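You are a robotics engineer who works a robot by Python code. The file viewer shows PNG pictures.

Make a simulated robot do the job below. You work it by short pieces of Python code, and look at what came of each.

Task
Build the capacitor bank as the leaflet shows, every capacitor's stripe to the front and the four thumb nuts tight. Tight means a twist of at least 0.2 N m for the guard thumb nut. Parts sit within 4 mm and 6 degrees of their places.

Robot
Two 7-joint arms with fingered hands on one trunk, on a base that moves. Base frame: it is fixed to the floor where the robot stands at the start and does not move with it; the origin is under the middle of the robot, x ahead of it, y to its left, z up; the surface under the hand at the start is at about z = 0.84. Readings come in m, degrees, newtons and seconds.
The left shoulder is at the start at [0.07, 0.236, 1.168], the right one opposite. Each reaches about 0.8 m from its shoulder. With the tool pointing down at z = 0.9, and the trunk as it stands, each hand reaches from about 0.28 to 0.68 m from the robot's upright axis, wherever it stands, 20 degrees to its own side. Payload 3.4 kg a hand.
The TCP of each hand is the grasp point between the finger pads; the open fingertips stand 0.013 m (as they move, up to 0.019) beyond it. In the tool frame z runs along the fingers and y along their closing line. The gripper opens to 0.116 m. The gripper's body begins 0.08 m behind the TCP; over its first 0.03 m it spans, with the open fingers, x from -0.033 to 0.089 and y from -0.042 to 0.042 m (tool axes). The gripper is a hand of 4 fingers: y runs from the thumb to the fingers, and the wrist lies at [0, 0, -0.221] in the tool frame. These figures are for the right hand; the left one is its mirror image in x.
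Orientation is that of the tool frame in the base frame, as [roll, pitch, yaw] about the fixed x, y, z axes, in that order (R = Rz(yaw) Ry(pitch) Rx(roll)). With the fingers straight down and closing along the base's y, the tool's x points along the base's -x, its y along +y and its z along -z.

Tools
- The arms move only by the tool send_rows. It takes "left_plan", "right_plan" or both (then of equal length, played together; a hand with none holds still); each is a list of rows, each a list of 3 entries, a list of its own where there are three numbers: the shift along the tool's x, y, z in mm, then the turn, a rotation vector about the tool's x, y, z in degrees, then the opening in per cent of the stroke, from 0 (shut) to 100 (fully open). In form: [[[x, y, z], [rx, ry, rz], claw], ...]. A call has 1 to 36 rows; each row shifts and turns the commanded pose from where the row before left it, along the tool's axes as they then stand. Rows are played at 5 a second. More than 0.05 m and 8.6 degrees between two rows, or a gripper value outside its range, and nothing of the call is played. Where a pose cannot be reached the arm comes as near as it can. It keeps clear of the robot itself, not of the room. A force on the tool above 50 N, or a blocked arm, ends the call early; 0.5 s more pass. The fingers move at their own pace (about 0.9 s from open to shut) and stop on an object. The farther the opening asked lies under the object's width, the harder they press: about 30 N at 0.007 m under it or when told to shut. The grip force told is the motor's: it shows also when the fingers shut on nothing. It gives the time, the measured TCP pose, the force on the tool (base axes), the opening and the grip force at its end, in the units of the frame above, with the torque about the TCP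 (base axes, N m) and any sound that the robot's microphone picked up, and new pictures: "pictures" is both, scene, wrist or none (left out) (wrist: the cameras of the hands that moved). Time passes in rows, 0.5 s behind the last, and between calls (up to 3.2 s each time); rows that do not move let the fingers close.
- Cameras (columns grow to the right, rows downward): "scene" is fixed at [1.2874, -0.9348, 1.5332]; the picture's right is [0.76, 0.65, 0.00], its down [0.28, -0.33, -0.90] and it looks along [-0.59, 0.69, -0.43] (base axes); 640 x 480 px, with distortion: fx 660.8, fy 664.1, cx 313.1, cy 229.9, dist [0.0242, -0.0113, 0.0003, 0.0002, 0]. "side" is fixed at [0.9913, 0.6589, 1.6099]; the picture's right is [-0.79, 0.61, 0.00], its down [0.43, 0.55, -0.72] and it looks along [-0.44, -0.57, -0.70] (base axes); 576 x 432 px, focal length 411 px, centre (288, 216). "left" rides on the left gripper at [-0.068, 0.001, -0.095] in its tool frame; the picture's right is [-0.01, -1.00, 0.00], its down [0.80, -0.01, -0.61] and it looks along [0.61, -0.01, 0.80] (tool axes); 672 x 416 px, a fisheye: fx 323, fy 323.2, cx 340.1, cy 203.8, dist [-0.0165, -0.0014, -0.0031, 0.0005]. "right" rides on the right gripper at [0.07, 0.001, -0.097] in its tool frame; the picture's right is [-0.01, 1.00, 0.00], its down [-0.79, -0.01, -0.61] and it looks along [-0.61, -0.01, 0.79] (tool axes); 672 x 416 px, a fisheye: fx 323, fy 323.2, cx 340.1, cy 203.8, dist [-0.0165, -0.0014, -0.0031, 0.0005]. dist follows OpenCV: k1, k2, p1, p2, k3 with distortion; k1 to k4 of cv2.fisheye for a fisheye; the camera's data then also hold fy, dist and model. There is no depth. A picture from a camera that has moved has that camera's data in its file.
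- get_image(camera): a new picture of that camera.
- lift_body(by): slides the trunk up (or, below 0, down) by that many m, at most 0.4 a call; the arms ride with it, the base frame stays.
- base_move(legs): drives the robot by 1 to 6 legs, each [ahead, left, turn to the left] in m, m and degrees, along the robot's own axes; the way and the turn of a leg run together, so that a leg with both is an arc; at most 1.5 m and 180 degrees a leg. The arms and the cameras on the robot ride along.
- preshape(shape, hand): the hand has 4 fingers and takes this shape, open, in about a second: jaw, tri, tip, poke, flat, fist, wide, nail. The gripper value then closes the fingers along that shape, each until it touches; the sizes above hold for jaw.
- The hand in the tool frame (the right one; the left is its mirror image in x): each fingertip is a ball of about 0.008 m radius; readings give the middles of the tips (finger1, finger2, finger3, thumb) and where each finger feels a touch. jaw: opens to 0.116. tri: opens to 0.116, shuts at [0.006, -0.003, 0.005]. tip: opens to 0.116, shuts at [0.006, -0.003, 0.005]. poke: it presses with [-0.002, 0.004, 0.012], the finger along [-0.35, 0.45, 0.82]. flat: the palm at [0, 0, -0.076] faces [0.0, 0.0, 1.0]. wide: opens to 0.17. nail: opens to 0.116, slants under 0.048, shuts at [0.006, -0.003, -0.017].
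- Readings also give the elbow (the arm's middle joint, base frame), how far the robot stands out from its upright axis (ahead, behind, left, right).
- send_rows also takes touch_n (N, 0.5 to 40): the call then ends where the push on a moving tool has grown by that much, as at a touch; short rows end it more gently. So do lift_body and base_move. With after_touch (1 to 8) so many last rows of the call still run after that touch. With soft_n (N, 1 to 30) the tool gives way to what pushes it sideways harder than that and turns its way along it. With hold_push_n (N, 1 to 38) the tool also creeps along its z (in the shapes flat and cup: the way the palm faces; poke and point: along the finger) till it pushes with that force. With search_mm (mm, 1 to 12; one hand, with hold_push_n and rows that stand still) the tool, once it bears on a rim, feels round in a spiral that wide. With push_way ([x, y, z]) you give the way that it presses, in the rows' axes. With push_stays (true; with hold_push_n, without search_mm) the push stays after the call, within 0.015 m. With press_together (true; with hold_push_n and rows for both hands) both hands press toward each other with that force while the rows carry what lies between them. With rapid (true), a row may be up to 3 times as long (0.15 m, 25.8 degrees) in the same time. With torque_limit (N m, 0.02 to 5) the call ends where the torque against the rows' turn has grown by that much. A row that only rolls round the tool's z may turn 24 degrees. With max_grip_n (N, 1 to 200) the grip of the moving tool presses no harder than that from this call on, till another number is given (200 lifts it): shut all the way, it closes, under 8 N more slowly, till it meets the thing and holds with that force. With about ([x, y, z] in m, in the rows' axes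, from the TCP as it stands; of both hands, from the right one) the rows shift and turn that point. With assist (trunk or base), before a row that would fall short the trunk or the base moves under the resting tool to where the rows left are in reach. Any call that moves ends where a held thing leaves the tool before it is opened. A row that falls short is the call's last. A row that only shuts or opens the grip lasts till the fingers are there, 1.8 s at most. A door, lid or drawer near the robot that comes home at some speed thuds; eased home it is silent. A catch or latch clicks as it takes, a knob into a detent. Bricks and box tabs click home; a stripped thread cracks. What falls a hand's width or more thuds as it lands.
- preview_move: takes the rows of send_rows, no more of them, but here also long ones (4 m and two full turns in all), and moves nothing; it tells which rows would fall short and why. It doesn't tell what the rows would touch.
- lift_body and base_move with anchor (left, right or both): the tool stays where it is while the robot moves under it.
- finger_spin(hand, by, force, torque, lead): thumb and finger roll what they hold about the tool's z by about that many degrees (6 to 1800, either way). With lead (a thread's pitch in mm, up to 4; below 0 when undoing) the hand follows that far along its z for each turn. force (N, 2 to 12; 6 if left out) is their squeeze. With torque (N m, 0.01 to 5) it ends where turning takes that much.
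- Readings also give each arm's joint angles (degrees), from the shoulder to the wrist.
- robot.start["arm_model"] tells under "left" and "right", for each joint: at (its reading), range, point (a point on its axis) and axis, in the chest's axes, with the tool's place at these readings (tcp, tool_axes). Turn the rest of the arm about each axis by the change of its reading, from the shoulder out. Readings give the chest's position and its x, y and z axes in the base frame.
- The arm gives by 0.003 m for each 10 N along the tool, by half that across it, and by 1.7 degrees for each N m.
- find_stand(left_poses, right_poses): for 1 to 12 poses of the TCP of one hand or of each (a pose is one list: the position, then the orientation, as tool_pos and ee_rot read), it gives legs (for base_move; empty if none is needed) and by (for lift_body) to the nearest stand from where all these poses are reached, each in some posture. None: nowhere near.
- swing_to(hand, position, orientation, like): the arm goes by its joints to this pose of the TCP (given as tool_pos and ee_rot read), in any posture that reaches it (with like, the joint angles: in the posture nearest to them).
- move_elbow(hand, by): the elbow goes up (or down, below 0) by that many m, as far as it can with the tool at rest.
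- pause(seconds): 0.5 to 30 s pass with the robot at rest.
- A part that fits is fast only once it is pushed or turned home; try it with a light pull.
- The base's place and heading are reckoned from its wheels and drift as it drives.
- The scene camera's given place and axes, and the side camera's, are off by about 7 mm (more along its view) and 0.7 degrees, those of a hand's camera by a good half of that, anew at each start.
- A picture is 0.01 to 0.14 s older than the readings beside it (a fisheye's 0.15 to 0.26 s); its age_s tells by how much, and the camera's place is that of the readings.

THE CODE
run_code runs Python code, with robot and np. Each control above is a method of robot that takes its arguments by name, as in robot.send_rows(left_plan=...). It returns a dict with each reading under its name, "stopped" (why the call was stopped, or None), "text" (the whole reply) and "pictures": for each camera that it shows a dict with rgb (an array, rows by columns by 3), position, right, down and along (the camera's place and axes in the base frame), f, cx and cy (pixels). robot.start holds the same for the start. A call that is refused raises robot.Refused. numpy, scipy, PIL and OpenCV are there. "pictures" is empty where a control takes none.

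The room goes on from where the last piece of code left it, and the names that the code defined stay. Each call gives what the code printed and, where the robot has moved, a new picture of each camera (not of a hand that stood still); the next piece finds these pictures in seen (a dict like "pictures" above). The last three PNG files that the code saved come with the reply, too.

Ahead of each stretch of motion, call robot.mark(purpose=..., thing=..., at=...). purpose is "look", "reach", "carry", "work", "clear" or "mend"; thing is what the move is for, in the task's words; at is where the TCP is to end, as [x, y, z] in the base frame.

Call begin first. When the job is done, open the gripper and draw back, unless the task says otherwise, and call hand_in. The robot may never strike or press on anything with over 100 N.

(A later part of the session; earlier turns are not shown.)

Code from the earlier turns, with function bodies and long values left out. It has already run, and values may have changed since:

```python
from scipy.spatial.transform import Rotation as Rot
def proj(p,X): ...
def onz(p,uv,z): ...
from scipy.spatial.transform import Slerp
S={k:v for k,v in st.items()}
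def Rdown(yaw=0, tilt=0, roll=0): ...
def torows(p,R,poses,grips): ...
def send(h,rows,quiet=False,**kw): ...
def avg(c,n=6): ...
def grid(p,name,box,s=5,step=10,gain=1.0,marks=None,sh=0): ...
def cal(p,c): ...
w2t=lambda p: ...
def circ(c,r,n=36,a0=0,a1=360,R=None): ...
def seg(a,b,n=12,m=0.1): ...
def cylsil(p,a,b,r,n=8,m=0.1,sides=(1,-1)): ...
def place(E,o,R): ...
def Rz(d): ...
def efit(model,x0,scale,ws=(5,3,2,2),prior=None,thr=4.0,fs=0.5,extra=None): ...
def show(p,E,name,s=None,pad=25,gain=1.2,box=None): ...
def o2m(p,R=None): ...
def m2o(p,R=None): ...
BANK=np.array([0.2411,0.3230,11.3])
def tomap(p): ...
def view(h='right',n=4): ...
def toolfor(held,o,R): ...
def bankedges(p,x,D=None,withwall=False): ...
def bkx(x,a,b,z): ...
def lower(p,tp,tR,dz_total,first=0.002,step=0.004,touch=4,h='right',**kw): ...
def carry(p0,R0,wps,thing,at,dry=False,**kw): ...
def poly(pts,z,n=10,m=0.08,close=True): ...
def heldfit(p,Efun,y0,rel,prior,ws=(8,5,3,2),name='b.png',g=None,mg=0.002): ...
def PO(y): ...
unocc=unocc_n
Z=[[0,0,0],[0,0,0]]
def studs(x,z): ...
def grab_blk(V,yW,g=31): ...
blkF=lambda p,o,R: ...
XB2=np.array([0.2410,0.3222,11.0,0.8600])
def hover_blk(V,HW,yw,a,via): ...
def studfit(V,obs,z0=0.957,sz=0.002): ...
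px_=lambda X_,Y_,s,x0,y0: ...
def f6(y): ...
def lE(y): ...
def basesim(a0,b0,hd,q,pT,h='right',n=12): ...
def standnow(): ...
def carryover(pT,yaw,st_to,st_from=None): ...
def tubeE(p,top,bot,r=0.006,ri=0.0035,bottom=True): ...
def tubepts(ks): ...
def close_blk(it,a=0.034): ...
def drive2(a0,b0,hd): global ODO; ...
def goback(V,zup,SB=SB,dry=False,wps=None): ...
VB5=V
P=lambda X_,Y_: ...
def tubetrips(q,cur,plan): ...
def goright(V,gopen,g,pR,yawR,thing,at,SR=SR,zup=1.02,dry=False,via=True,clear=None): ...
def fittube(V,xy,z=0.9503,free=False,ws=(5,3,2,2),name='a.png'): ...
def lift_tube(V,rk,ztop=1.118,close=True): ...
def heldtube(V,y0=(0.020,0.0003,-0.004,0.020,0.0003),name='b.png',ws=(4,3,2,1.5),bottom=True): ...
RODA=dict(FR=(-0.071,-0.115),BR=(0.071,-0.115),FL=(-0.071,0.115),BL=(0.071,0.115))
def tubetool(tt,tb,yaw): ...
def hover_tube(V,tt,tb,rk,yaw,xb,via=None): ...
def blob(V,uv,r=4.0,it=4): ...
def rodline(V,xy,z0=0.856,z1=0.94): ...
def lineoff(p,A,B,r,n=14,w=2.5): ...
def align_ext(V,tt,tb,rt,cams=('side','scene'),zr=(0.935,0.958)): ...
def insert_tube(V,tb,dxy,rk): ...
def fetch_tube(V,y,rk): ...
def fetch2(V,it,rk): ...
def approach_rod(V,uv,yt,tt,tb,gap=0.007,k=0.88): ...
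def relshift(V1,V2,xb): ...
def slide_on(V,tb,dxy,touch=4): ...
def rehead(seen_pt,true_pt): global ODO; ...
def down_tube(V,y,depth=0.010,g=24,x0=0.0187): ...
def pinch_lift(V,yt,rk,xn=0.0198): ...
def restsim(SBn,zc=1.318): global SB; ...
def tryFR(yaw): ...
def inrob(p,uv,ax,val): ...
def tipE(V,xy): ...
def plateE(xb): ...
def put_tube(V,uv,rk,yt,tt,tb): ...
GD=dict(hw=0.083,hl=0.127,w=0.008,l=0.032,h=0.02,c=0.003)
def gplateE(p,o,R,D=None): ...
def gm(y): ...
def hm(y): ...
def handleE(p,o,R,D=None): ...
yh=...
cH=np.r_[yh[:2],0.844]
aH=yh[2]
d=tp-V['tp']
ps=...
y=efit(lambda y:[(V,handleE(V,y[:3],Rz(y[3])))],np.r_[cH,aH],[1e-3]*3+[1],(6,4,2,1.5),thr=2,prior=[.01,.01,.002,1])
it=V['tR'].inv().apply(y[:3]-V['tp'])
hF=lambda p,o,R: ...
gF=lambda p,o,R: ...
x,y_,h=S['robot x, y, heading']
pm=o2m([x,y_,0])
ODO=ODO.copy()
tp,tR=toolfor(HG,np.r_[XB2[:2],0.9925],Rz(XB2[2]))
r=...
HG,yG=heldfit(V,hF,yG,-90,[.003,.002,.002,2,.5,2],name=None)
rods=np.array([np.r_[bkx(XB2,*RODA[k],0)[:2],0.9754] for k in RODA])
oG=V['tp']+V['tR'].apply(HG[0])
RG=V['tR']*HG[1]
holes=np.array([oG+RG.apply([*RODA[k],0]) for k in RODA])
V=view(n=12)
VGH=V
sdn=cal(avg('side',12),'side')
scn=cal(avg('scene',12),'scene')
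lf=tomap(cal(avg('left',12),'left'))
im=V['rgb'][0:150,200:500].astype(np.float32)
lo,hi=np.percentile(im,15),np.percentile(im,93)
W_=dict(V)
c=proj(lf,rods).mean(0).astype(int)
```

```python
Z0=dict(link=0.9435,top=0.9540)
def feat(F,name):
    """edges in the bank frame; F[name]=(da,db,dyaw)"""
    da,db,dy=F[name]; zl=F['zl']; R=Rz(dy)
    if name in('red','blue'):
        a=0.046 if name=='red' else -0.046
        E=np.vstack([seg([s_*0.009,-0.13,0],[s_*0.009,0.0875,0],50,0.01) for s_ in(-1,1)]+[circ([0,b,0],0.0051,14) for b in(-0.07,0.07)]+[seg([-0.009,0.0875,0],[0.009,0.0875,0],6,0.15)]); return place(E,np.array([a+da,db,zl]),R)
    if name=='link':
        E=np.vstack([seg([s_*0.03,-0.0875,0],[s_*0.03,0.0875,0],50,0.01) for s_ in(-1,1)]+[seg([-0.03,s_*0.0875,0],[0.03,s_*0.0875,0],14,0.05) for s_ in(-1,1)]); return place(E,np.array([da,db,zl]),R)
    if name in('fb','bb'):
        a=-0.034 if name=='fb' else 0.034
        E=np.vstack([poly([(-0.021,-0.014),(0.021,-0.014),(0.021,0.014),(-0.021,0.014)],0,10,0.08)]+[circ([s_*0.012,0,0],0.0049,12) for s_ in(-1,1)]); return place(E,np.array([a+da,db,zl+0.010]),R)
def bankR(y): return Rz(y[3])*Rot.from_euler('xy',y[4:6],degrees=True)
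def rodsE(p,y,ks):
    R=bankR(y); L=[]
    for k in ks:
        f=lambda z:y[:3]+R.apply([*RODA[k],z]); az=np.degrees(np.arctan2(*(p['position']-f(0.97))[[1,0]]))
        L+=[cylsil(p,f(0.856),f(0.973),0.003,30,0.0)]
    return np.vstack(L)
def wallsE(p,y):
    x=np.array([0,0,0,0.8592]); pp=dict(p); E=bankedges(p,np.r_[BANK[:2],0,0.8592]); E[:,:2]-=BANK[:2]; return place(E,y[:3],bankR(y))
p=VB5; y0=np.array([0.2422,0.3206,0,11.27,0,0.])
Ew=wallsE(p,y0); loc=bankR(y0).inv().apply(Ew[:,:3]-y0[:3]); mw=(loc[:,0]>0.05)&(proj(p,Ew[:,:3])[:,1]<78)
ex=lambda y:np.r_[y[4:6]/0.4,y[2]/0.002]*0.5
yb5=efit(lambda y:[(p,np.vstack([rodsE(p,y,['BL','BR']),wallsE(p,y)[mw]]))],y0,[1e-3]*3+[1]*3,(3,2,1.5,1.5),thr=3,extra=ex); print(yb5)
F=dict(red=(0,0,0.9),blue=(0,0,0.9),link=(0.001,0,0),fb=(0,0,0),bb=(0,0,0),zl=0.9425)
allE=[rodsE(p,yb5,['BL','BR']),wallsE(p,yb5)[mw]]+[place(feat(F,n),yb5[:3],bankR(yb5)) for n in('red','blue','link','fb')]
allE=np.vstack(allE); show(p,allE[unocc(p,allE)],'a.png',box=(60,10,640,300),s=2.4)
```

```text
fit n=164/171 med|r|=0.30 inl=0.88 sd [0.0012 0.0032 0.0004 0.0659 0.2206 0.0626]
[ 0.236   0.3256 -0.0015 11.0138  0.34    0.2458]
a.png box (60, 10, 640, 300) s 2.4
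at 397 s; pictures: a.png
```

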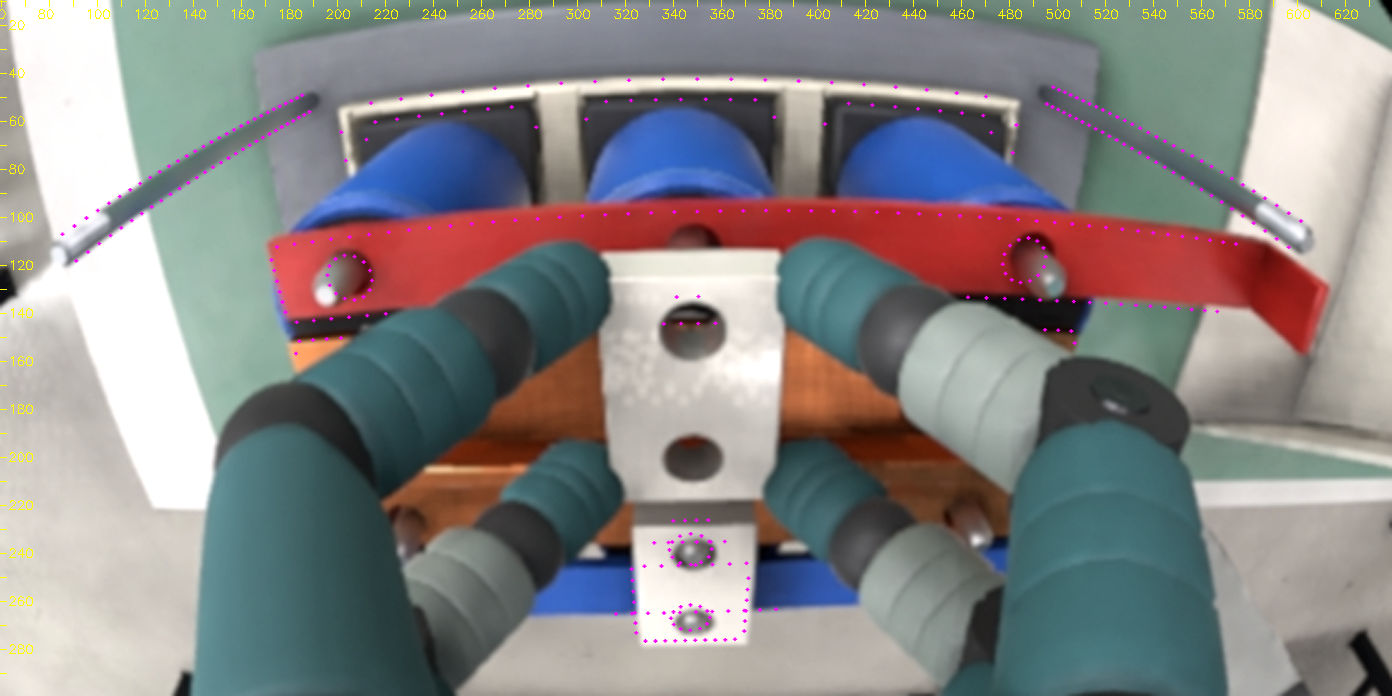

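```python
ZP=0.94
def BW(y,E): 
    E=E.copy(); E[:,2]-=ZP; return place(E,y[:3],bankR(y))
def rodsE(p,y,ks,z0=0.856):
    R=bankR(y); L=[]
    for k in ks:
        f=lambda z:y[:3]+R.apply([*RODA[k],z-ZP]); az=np.degrees(np.arctan2(*(p['position']-f(0.97))[[1,0]]))
        L+=[cylsil(p,f(z0),f(0.973),0.003,30,0.0),circ(f(0.9744),0.003,6,az+115,az+245)]
    return np.vstack(L)
def wallsL(p):
    E=bankedges(p,np.r_[BANK[:2],0,0.8592]); E[:,:2]-=BANK[:2]; return E
def unpack(y): return dict(red=(y[6],y[7],y[8]),link=(y[9],y[10],y[11]),fb=(y[12],y[13],y[14]),blue=(y[15],0,y[16]),zl=y[17])
WL=wallsL(p); mw=(WL[:,0]>0.05)&(proj(p,BW(np.array([0.2405,0.3215,ZP-0.001,11.1,0,0]),WL)[:,:3])[:,1]<78)
def m5(y):
    F=unpack(y); return np.vstack([rodsE(p,y,['BL','BR']),BW(y,WL[mw])]+[BW(y,feat(F,n)) for n in('red','link','fb','blue')])
y=np.r_[0.2408,0.3212,ZP-0.001,11.1,0,0, 0.001,0,0.9, 0,0,0, -0.001,0,0, 0,0.9, 0.943]
E=m5(y); uv=proj(p,E[:,:3]); n0=len(rodsE(p,y,['BL','BR']))+mw.sum(); F=unpack(y); ns=np.cumsum([n0]+[len(feat(F,n)) for n in('red','link','fb','blue')])
mk=unocc(p,E)&~((uv[:,0]>305)&(uv[:,0]<391)&(uv[:,1]>109)&(uv[:,1]<222))
idx=np.arange(len(E)); inb=(uv[:,0]>319)&(uv[:,0]<379)&(uv[:,1]>215)&(uv[:,1]<282); mk&=~(inb&~((idx>=ns[2])&(idx<ns[3])))
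pr=np.r_[.01,.01,.003,2,.4,.4, .003,.002,1.5, .002,.002,1, .002,.002,3, .002,1.5, .001]
yj=efit(lambda y:[(p,m5(y)[mk])],y,np.r_[[1e-3]*3,[1]*3,1e-3,1e-3,1,1e-3,1e-3,1,1e-3,1e-3,1,1e-3,1,1e-3],(4,3,2,1.5,1.5),thr=3,prior=pr); F5=unpack(yj); print(yj[:6],F5)
show(p,m5(yj)[mk],'a.png',box=(60,10,640,300),s=2.4)
```

```text
fit n=334/353 med|r|=0.24 inl=0.87 sd [0.0001 0.0003 0.0002 0.049  0.1938 0.0573 0.0001 0.0003 0.0569 0.0002 0.0004 0.1255 0.0003 0.0003 0.379  0.0004 0.8497 0.0003]
[ 0.241   0.321   0.9395 11.0265  0.1874  0.2234] {'red': (np.float64(0.00318506082786629), np.float64(-0.0010318654219447089), np.float64(0.862116716115395)), 'link': (np.float64(0.0016227387679848707), np.float64(0.00044545380127223525), np.float64(-0.16384588146816204)), 'fb': (np.float64(0.000185029162452182), np.float64(-0.0010320924349302707), np.float64(0.05783686297975453)), 'blue': (np.float64(0.0021493861386874644), 0, np.float64(1.4741131415271875)), 'zl': np.float64(0.9434030524213117)}
a.png box (60, 10, 640, 300) s 2.4
at 397 s; pictures: a.png
```

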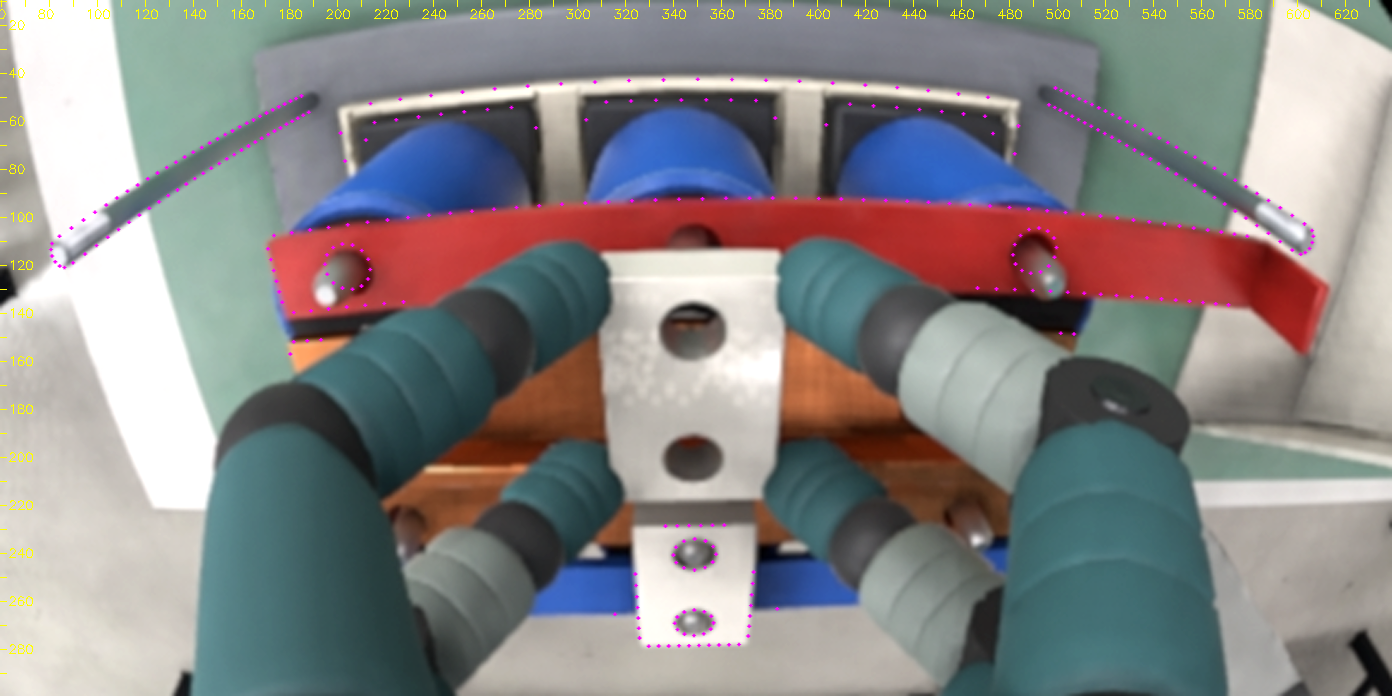

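```python
def feat(F,name,v):
    da,db,dy=F[name]; zl=F['zl']; R=Rz(dy)
    a,hw,l0,l1,z,n,t=dict(red=(0.046,0.009,-0.13,0.0875,zl,50,0.004),blue=(-0.046,0.009,-0.13,0.0875,zl,50,0.004),link=(0,0.03,-0.0875,0.0875,zl,50,0.004),fb=(-0.034,0.021,-0.014,0.014,zl+0.0103,10,0),bb=(0.034,0.021,-0.014,0.014,zl+0.0103,10,0))[name]
    L=[seg([s_*hw,l0,-t*(s_*(v[0]-a)>hw)],[s_*hw,l1,-t*(s_*(v[0]-a)>hw)],n,0.04) for s_ in(-1,1)]
    L.append(seg([-hw,l1,-t*(v[1]>l1)],[hw,l1,-t*(v[1]>l1)],int(hw*500)+1,0.1))
    if name not in('red','blue'): L.append(seg([-hw,l0,-t*(v[1]<l0)],[hw,l0,-t*(v[1]<l0)],int(hw*500)+1,0.1))
    if name in('red','blue'): L+=[circ([0,b,0],0.0051,14) for b in(-0.07,0.07)]
    if name in('fb','bb'): L+=[circ([s_*0.012,0,0],0.0049,12) for s_ in(-1,1)]
    return place(np.vstack(L),np.array([a+da,db,z]),R)
def vloc(p): return Rz(-11.1).apply(p['position']-np.r_[XB2[:2],0])
p=VB5; v5=vloc(p)
def m5(y):
    F=unpack(y); return np.vstack([rodsE(p,y,['BL','BR']),BW(y,WL[mw])]+[BW(y,feat(F,n,v5)) for n in('red','link','fb','blue')])
y=np.r_[0.2410,0.3210,0.9395,11.03,0,0, 0.001,0,0.9, 0.0005,0,0, 0,-0.001,0, 0,0.9, 0.943]
E=m5(y); uv=proj(p,E[:,:3]); F=unpack(y); ns=np.cumsum([n0]+[len(feat(F,n,v5)) for n in('red','link','fb','blue')])
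mk=unocc(p,E)&~((uv[:,0]>305)&(uv[:,0]<391)&(uv[:,1]>109)&(uv[:,1]<222))
idx=np.arange(len(E)); inb=(uv[:,0]>319)&(uv[:,0]<379)&(uv[:,1]>215)&(uv[:,1]<282); mk&=~(inb&~((idx>=ns[2])&(idx<ns[3])))
sc18=np.r_[[1e-3]*3,[1]*3,1e-3,1e-3,1,1e-3,1e-3,1,1e-3,1e-3,1,1e-3,1,1e-3]
yj=efit(lambda y:[(p,m5(y)[mk])],y,sc18,(4,3,2,1.5,1.5),thr=3,prior=pr); F5=unpack(yj); print(yj[:6],{k:np.round(v,4) for k,v in F5.items()})
show(p,m5(yj)[mk],'a.png',box=(60,10,640,300),s=2.4)
V=VGH; vg=vloc(V); F5['bb']=(0,0,0)
def mg_(y,names=('red','link','fb','blue','bb')):
    F=dict(F5); F['blue']=(y[6],0,y[7]); F['bb']=tuple(y[8:11]); return np.vstack([BW(y,feat(F,n,vg)) for n in names])
y=np.r_[XB2[:2]+Rz(11).apply([0,0.003,0])[:2],0.94,11.0,0,0,0,0.9,0,0,0]; E=mg_(y); uv=proj(V,E[:,:3]); loc=bankR(y).inv().apply(E[:,:3]-y[:3])
mk=unocc(V,E)&~((uv[:,0]>318)&(uv[:,0]<378)&(uv[:,1]>74)&(uv[:,1]<263))&~((loc[:,2]<0.008)&(loc[:,1]>-0.018)&(loc[:,1]<0.026))&(uv[:,1]>6)
yc=efit(lambda y:[(V,mg_(y)[mk])],y,np.r_[[1e-3]*3,[1]*3,1e-3,1,1e-3,1e-3,1],(6,4,3,2,1.5),thr=2,prior=[.01,.01,.003,2,.3,.3,.002,1,.002,.002,3]); print(yc)
show(V,mg_(yc)[mk],'b.png',box=(200,0,500,260),s=4)
```

```text
fit n=350/348 med|r|=0.25 inl=0.92 sd [0.0001 0.0003 0.0002 0.0494 0.1939 0.0568 0.0001 0.0003 0.0592 0.0002 0.002  0.1648 0.0002 0.0003 0.378  0.0004 0.7894 0.0003]
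[ 0.2411  0.3205  0.9395 10.9603  0.5083  0.2371] {'red': array([ 0.0018, -0.0006,  0.9047]), 'link': array([-0.0005,  0.    , -0.212 ]), 'fb': array([-0.0001, -0.0005,  0.1274]), 'blue': array([0.0016, 0.    , 1.1941]), 'zl': np.float64(0.9428)}
a.png box (60, 10, 640, 300) s 2.4
fit n=126/123 med|r|=0.22 inl=0.84 sd [0.0001 0.0003 0.0004 0.0993 0.4702 0.7284 0.0002 0.1843 0.0002 0.0003 0.4977]
[ 0.2411  0.3233  0.941  11.3111  0.2683  3.8438 -0.0005  1.5881  0.      0.0029  1.9865]
b.png box (200, 0, 500, 260) s 4
at 397 s; pictures: a.png, b.png
```

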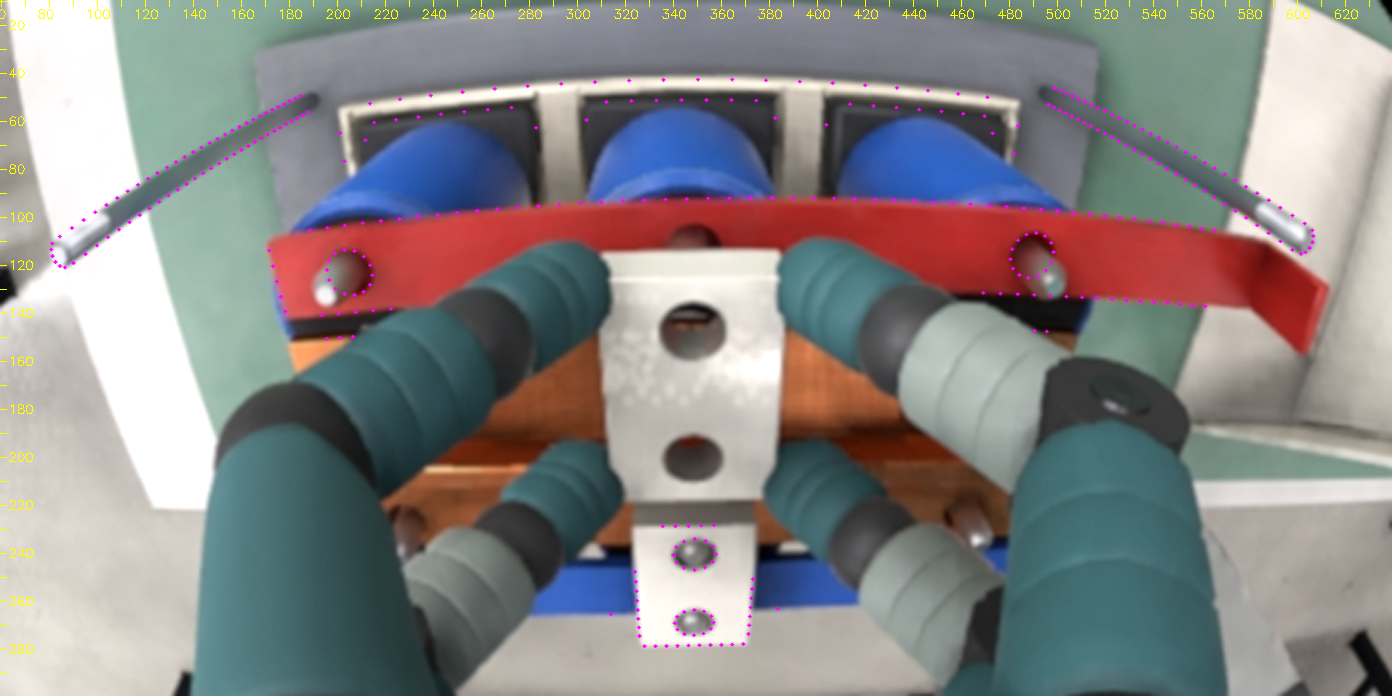

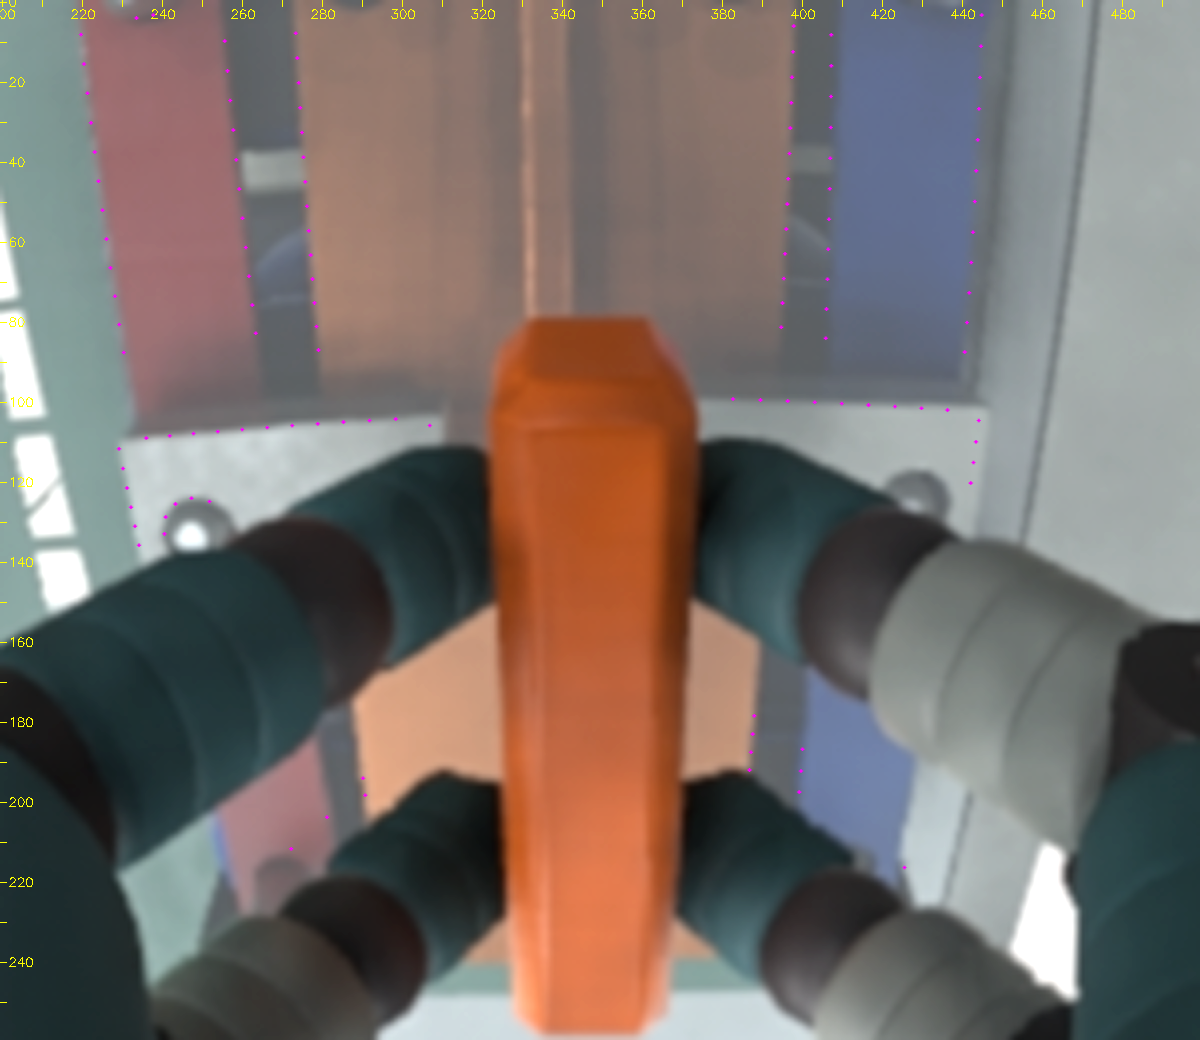

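```python
def partsfit(V,y0,name='b.png'):
    vg=vloc(V); names=('red','link','blue','fb','bb')
    def m(y):
        F=dict(red=(y[0],0,y[1]),link=(y[2],0,y[3]),blue=(y[4],0,y[5]),fb=(y[6],y[7],y[8]),bb=(y[9],y[10],y[11]),zl=y[12]); return place(np.vstack([feat(F,n,vg) for n in names]),np.r_[y0[:2],0],Rz(y0[2]))
    y=np.r_[0.001,0.9,0,0,0,0.9,0,0,0,0,0,0,0.9432]; E=m(y); uv=proj(V,E[:,:3]); loc=Rz(-y0[2]).apply(E[:,:3]-np.r_[y0[:2],0])
    mk=unocc(V,E,None,0.0005)&~((uv[:,0]>318)&(uv[:,0]<378)&(uv[:,1]>74)&(uv[:,1]<263))&~((loc[:,2]<0.948)&(loc[:,1]>-0.018)&(loc[:,1]<0.026))&(uv[:,1]>6)
    y=efit(lambda y:[(V,m(y)[mk])],y,np.r_[[1e-3,1]*3,[1e-3,1e-3,1]*2,1e-3],(5,3,2,1.5),thr=2,prior=np.r_[[.004,1]*3,[.004,.004,3]*2,.002])
    print('red %.1f %.2f link %.1f %.2f blue %.1f %.2f fb %.1f %.1f %.1f bb %.1f %.1f %.1f zl %.4f'%tuple(y*np.r_[[1e3,1]*3,[1e3,1e3,1]*2,1]))
    if name: show(V,m(y)[mk],name,box=(200,0,500,260),s=4)
    return y
y0=np.r_[0.2408,0.3242,11.3]; yp=partsfit(V,y0)
for uv,a in(((247.3,133.2),0.046),((427.7,127.0),-0.046)): print('stud',Rz(-y0[2]).apply(np.ravel(onz(V,uv,yp[12]+0.0115))-np.r_[y0[:2],0])*1e3)
HG,yG=heldfit(V,gF,[0.0004,-0.001,0.0149,0.27,-0.89,0.02],-90,[.003,.002,.002,2,2,2],ws=(3,2,2,1.5),name=None)
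oG=V['tp']+V['tR'].apply(HG[0]); RG=V['tR']*HG[1]; print('guard',Rz(-y0[2]).apply(oG-np.r_[y0[:2],0])*1e3,(Rz(-y0[2])*RG).as_euler('xyz',degrees=True))
```

```text
fit n=164/155 med|r|=0.18 inl=0.85 sd [0.0001 0.0983 0.0001 0.099  0.0001 0.1308 0.0001 0.0001 0.5485 0.0001 0.0001 0.3912 0.0002]
red 0.5 0.84 link -0.4 -0.28 blue -1.1 1.33 fb -1.8 -0.6 0.7 bb -0.1 1.3 0.5 zl 0.9433
b.png box (200, 0, 500, 260) s 4
stud [ 46.7551   1.1239 954.8499]
stud [-47.4313  -0.5327 954.8499]
fit n=110/122 med|r|=0.27 inl=0.84 sd [0.0001 0.0001 0.0001 0.0664 0.0975 0.118 ]
fit n=109/122 med|r|=0.25 inl=0.84 sd [0.0001 0.0001 0.0001 0.066  0.1006 0.1222]
held [-0.     -0.0011  0.0156  0.4231 -1.4283 -0.0906]
guard [ -3.738   -0.5609 991.0099] [-0.0229 -0.7374 -0.3042]
at 397 s; pictures: b.png
```

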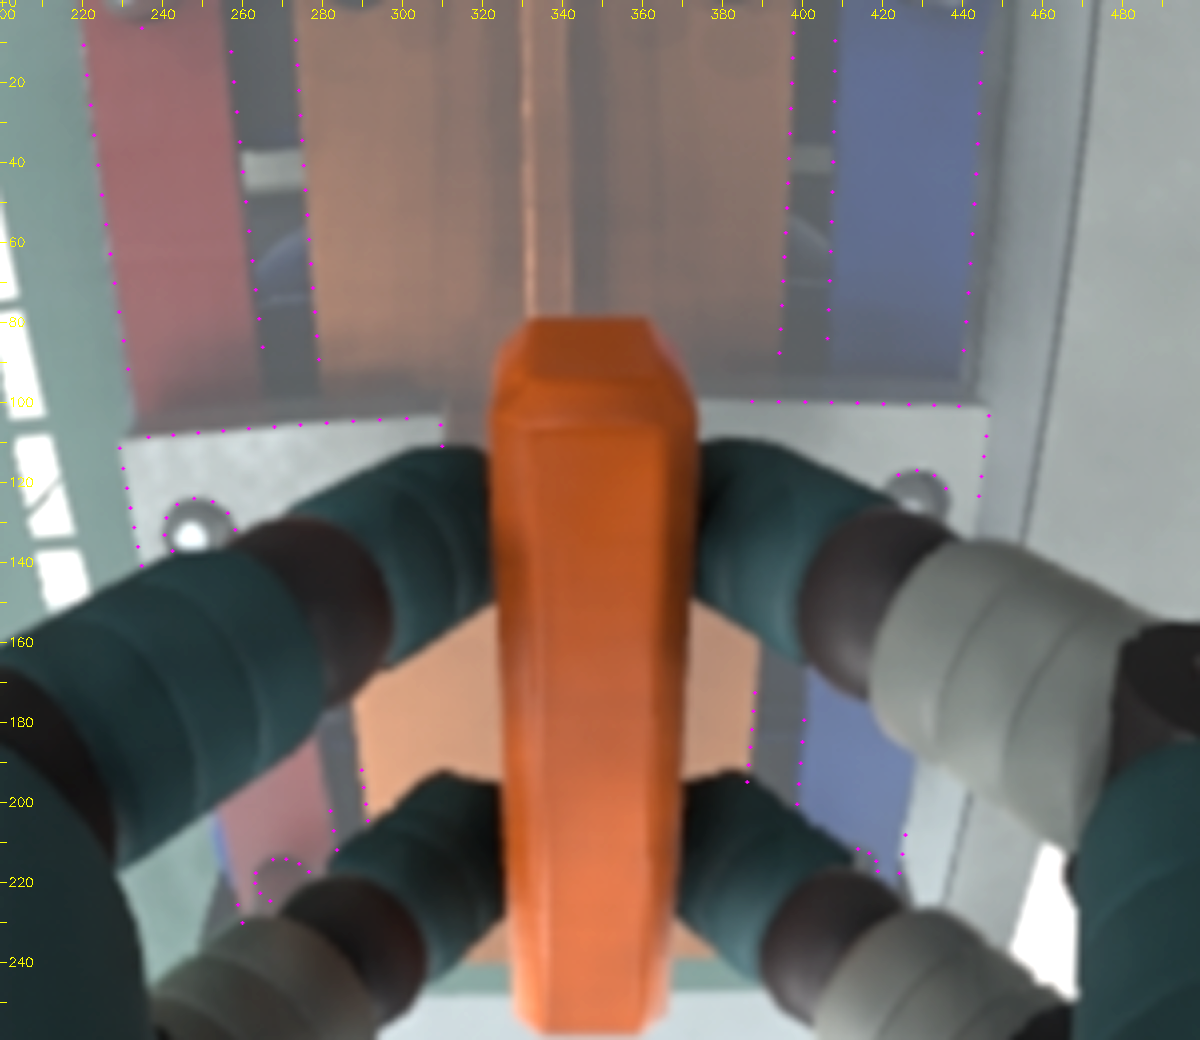

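```python
def tubesE(p,y,ks):
    L=[]
    for k in ks:
        f=lambda z:np.r_[y[:2],y[3]]+Rz(y[2]).apply([*RODA[k],z]); L+=[cylsil(p,f(0.86),f(0.955),0.0067,20,0.0)]
    return np.vstack(L)
def outE(y): 
    hw,hl=GD['hw'],GD['hl']; return place(poly([(-hw,-hl),(hw,-hl),(hw,hl),(-hw,hl)],-0.002,40,0.03),np.r_[y[:2],y[3]],Rz(y[2]))
def extguard(oG,RG):
  yaw=RG.as_euler('xyz',degrees=True)[2]
  for nm,p,ks in(('side',sdn,['BR','BL','FL']),('left',lf,['FL','BL']),('scene',scn,['BR','BL'])):
    yb_=efit(lambda y:[(p,tubesE(p,np.r_[y,0],ks))],np.r_[XB2[:3]],[1e-3,1e-3,1],(2,1.5,1.5),thr=4,prior=[.005,.005,.3])
    yg_=efit(lambda y:[(p,outE(np.r_[y,oG[2]]))],np.r_[oG[:2],yaw],[1e-3,1e-3,1],(2,1.5,1.5),thr=1.5,prior=[.005,.005,.5])
    print(nm,'guard-bank',Rz(-11).apply(np.r_[yg_[:2]-yb_[:2],0])[:2]*1e3,yg_[2]-yb_[2],'view dir',Rz(-11).apply(oG-p['position']).round(2))
    show(p,np.vstack([tubesE(p,np.r_[yb_,0],ks),outE(np.r_[yg_,oG[2]])]),dict(side='a',left='b',scene='c')[nm]+'.png')
extguard(oG,RG)
```

```text
fit n=123/120 med|r|=0.07 inl=0.97 sd [0.0007 0.0003 0.1076]
fit n=147/160 med|r|=0.25 inl=0.76 sd [0.0003 0.0002 0.193 ]
side guard-bank [ 0.1009 -0.7837] 0.23168125515507576 view dir [-0.8  -0.18 -0.61]
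a.png box (360, 128, 551, 296) s 5.357142857142857
fit n=81/80 med|r|=0.10 inl=0.96 sd [0.0029 0.0014 0.2902]
fit n=137/160 med|r|=0.32 inl=0.82 sd [0.0003 0.0002 0.1982]
left guard-bank [-6.2782  1.9151] 1.1074378530017324 view dir [ 0.33 -0.42 -0.38]
b.png box (497, 91, 644, 289) s 4.545454545454546
fit n=82/80 med|r|=0.09 inl=0.99 sd [0.003  0.0039 0.1176]
fit n=136/160 med|r|=0.29 inl=0.74 sd [0.0005 0.0007 0.3423]
scene guard-bank [ 1.751  -1.6047] -1.209232280919725 view dir [-0.79  1.42 -0.53]
c.png box (247, 110, 401, 245) s 6.666666666666667
at 397 s; pictures: a.png, b.png, c.png
```

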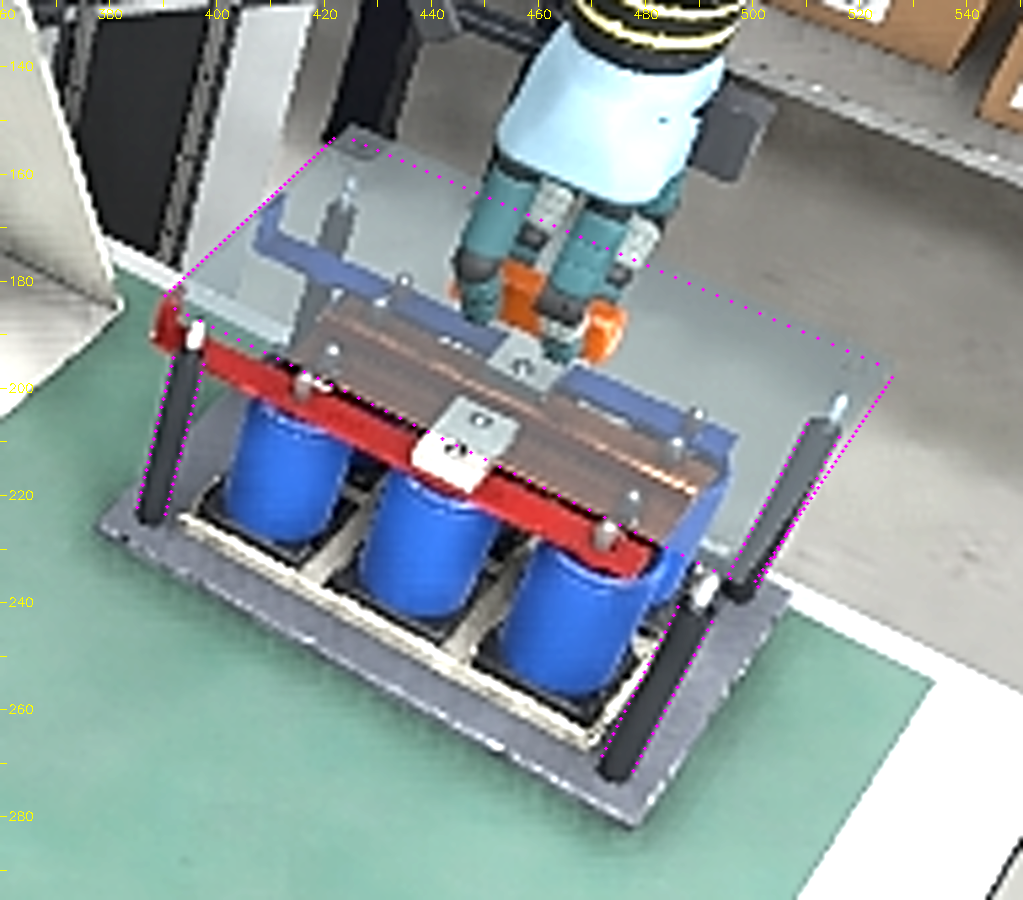

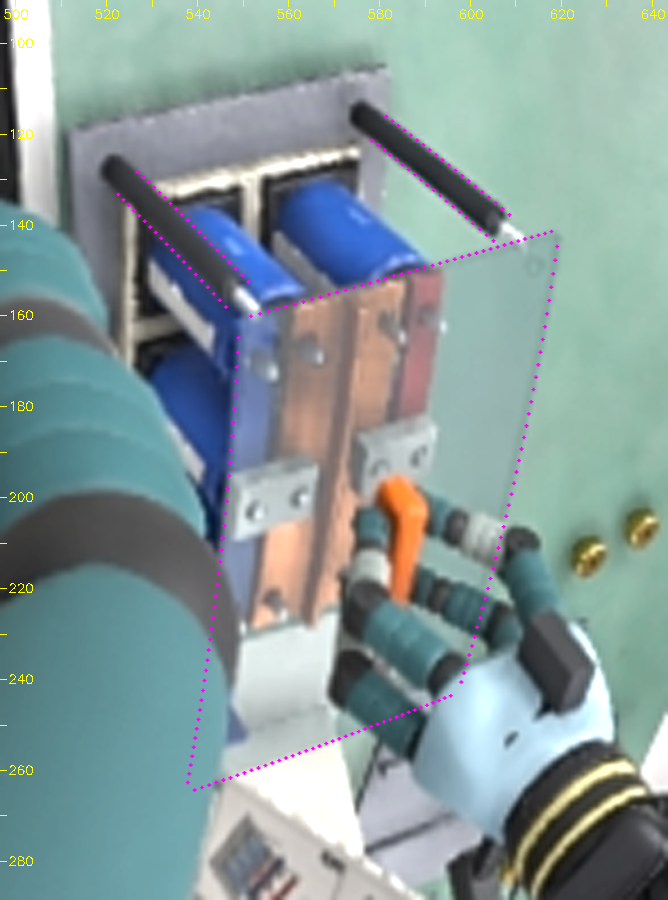

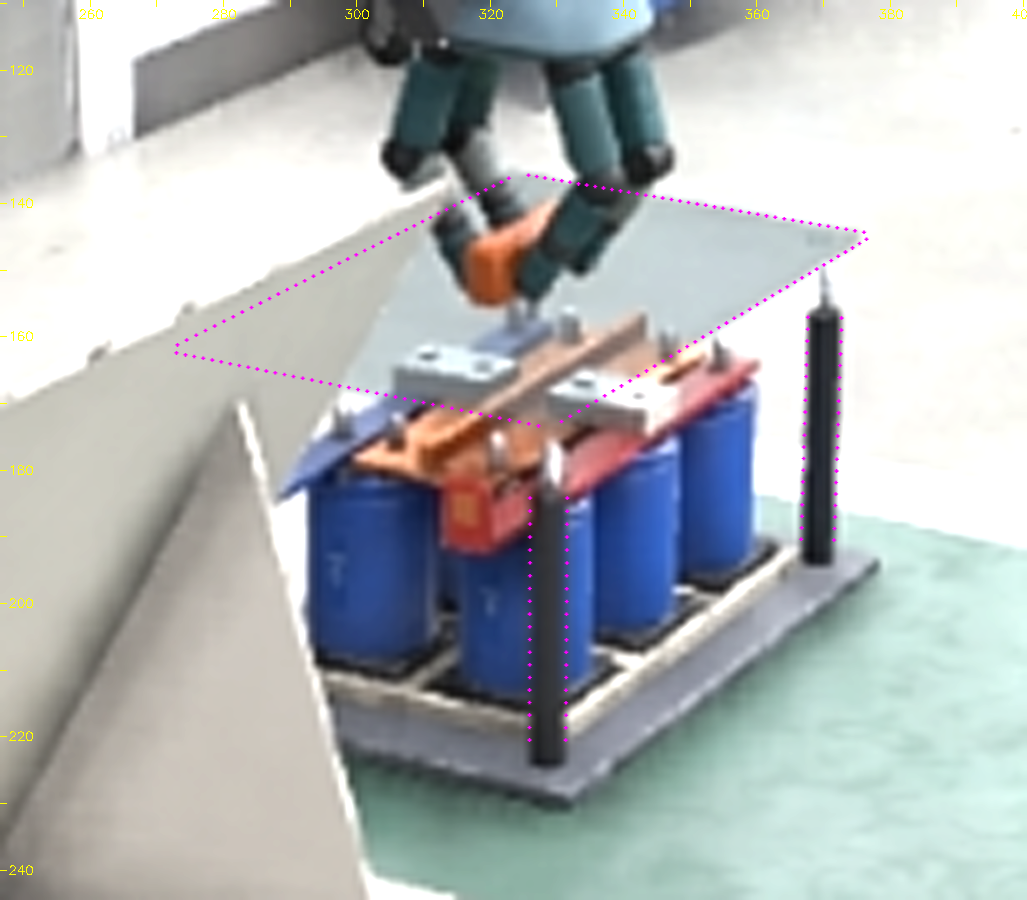

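```python
def guardmove(V,oG,RG,dab,dyaw,dz,lev=0.7):
    e=(Rz(-11.1)*RG).as_euler('xyz',degrees=True); dR=Rz(dyaw)*Rot.from_rotvec(Rz(11.1).apply(np.radians([-e[0]*lev,-e[1]*lev,0])))
    o2=oG+Rz(11.1).apply(np.r_[dab,0])+[0,0,dz]; return o2+dR.apply(V['tp']-oG),dR*V['tR']
tp,tR=guardmove(V,oG,RG,[0.0021,0.0006],0.25,-0.007)
r=send('right',torows(V['tp'],V['tR'],[(np.r_[tp[:2],V['tp'][2]-0.003],tR),(tp,tR)],[0,0]))
def guardoff(V,y0):
    yp=partsfit(V,y0); HG,yG_=heldfit(V,gF,yG,-90,[.003,.002,.002,2,2,2],ws=(3,2,2,1.5),name=None)
    oG=V['tp']+V['tR'].apply(HG[0]); RG=V['tR']*HG[1]; g=Rz(-y0[2]).apply(oG-np.r_[y0[:2],0]); e=(Rz(-y0[2])*RG).as_euler('xyz',degrees=True)
    ba=np.mean([yp[0]-0.0016,yp[2]-0.0007,yp[4]-0.0,yp[6]+0.0007,yp[9]-0.001]); bb=np.mean([yp[7]+0.0007,yp[10]-0.0012]); by=np.mean([yp[1]-0.84,yp[3]+0.28,yp[5]-1.33])
    o=np.r_[g[0]-ba,g[1]-bb,g[2]-(yp[12]-0.9433)]; print('guard-bank mm',o*1e3,'tilt',e[:2],'yaw',e[2]-by); return oG,RG,o,e[2]-by
V=view(n=12); oG,RG,o,dyw=guardoff(V,y0)
```

```text
t 398.2 stopped None
right pos [0.236, 0.3354, 0.9988] rot [178.7, -0.2, -76.6] F [-0.5, -0.3, -3.0] T [-0.01, 0.01, 0.0] w 0.0133 gf 20.1 q [74.7, 20.5, -93.5, 110.6, 74.4, -85.9, -37.3] elb [0.5092, 0.1876, 1.2459]
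  > right joints allow a turn about the tool's z of: [220.0, -130.0]
fit n=149/144 med|r|=0.13 inl=0.87 sd [0.0001 0.1154 0.0001 0.08   0.0001 0.1196 0.0002 0.0001 0.4556 0.0001 0.0001 0.3871 0.0002]
red 1.8 0.27 link 1.0 -0.66 blue 0.1 0.36 fb -0.1 -1.0 0.1 bb 1.2 0.5 0.1 zl 0.9425
b.png box (200, 0, 500, 260) s 4
fit n=108/122 med|r|=0.25 inl=0.84 sd [0.0001 0.0001 0.0003 0.093  0.162  0.1143]
fit n=109/124 med|r|=0.20 inl=0.85 sd [0.0001 0.0001 0.0002 0.0934 0.1485 0.1129]
held [ 0.0001 -0.001   0.0154  0.3322 -1.2873 -0.109 ]
guard-bank mm [ -0.1058   0.0843 984.1914] tilt [-0.0377  0.1596] yaw 0.4104482755536357
at 398 s; pictures: scene, right, side, b.png
```

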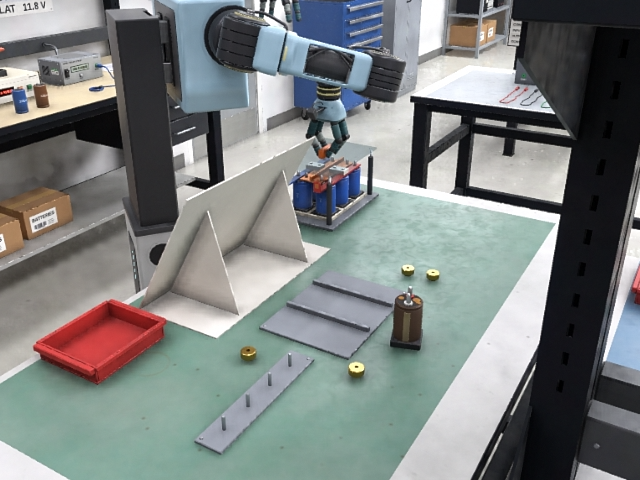

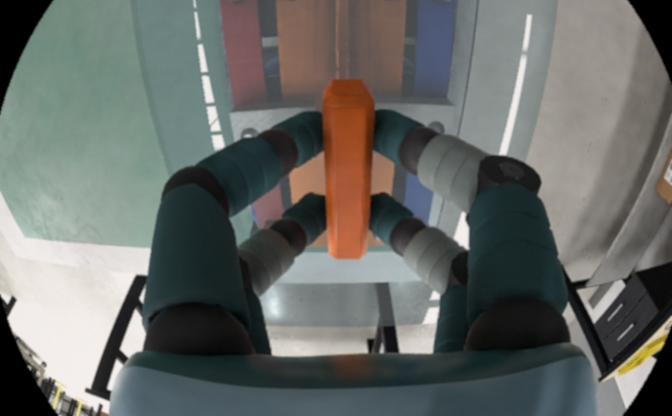

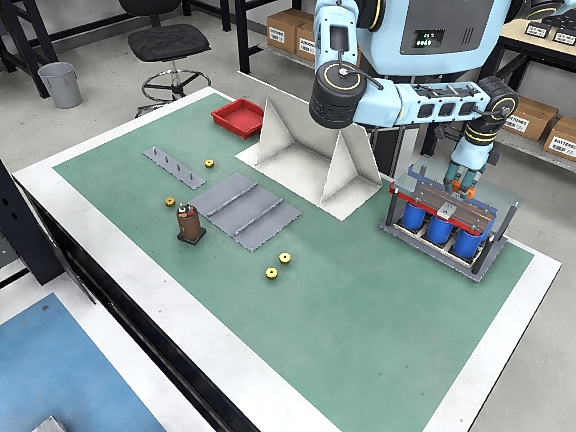

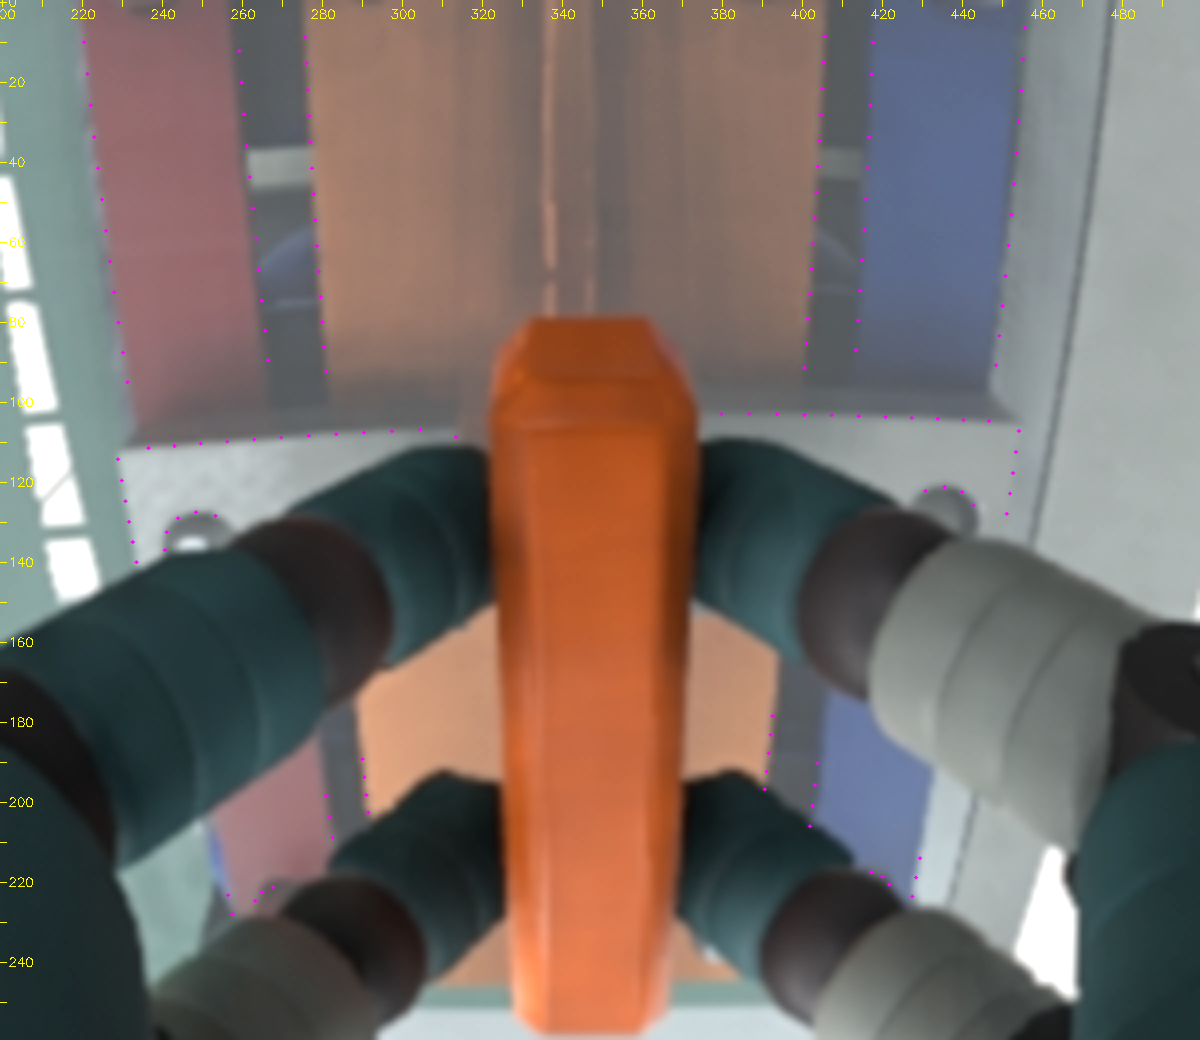

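```python
tp,tR=guardmove(V,oG,RG,[0,0],-0.2,0,lev=0)
robot.mark(purpose='carry',thing='guard',at=[float(v) for v in m2o(tp-[0,0,0.022])])
r=lower(V,tp,tR,0.025,first=0.001,step=0.002,touch=3.5)
V=view(n=8); oG,RG,o,dyw=guardoff(V,y0)
sdn=cal(avg('side',10),'side'); grid(sdn,'a.png',(370,135,540,290),s=7)
```

```text
t 401.5 stopped stopped in row 13 (right hand): the force on the tool changed by as much as was asked; the commanded pose now lies on the row's line, as far along as the tool got
right pos [0.2369, 0.3347, 0.9761] rot [178.8, -0.1, -76.5] F [-0.2, -1.0, -1.7] T [0.08, -0.08, -0.01] w 0.0136 gf 20.3 q [73.3, 20.1, -96.0, 108.8, 72.0, -83.3, -37.9] elb [0.5029, 0.1833, 1.2368]
  > right joints allow a turn about the tool's z of: [230.0, -130.0]
  > stopped in row 13 (right hand): the force on the tool changed by as much as was asked; the commanded pose now lies on the row's line, as far along as the tool got
sank mm 22.7
fit n=120/131 med|r|=0.11 inl=0.97 sd [0.0002 0.2208 0.0001 0.0977 0.0002 0.1844 0.0002 0.0001 0.5099 0.0002 0.0001 0.4827 0.0001]
red 1.3 0.07 link 0.3 -0.61 blue -0.3 1.08 fb 0.4 -1.6 -0.7 bb 0.6 -0.1 1.1 zl 0.9448
b.png box (200, 0, 500, 260) s 4
fit n=109/118 med|r|=0.29 inl=0.81 sd [0.0001 0.0001 0.0001 0.0636 0.0946 0.1191]
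fit n=111/121 med|r|=0.29 inl=0.81 sd [0.0001 0.0001 0.0001 0.0632 0.0905 0.1185]
held [-0.0001 -0.001   0.0155  0.3577 -2.4389 -0.1979]
guard-bank mm [  1.0554   0.5716 961.9754] tilt [ 0.2121 -1.1836] yaw 0.10750818790781175
at 402 s; pictures: scene, right, side, b.png, a.png
```

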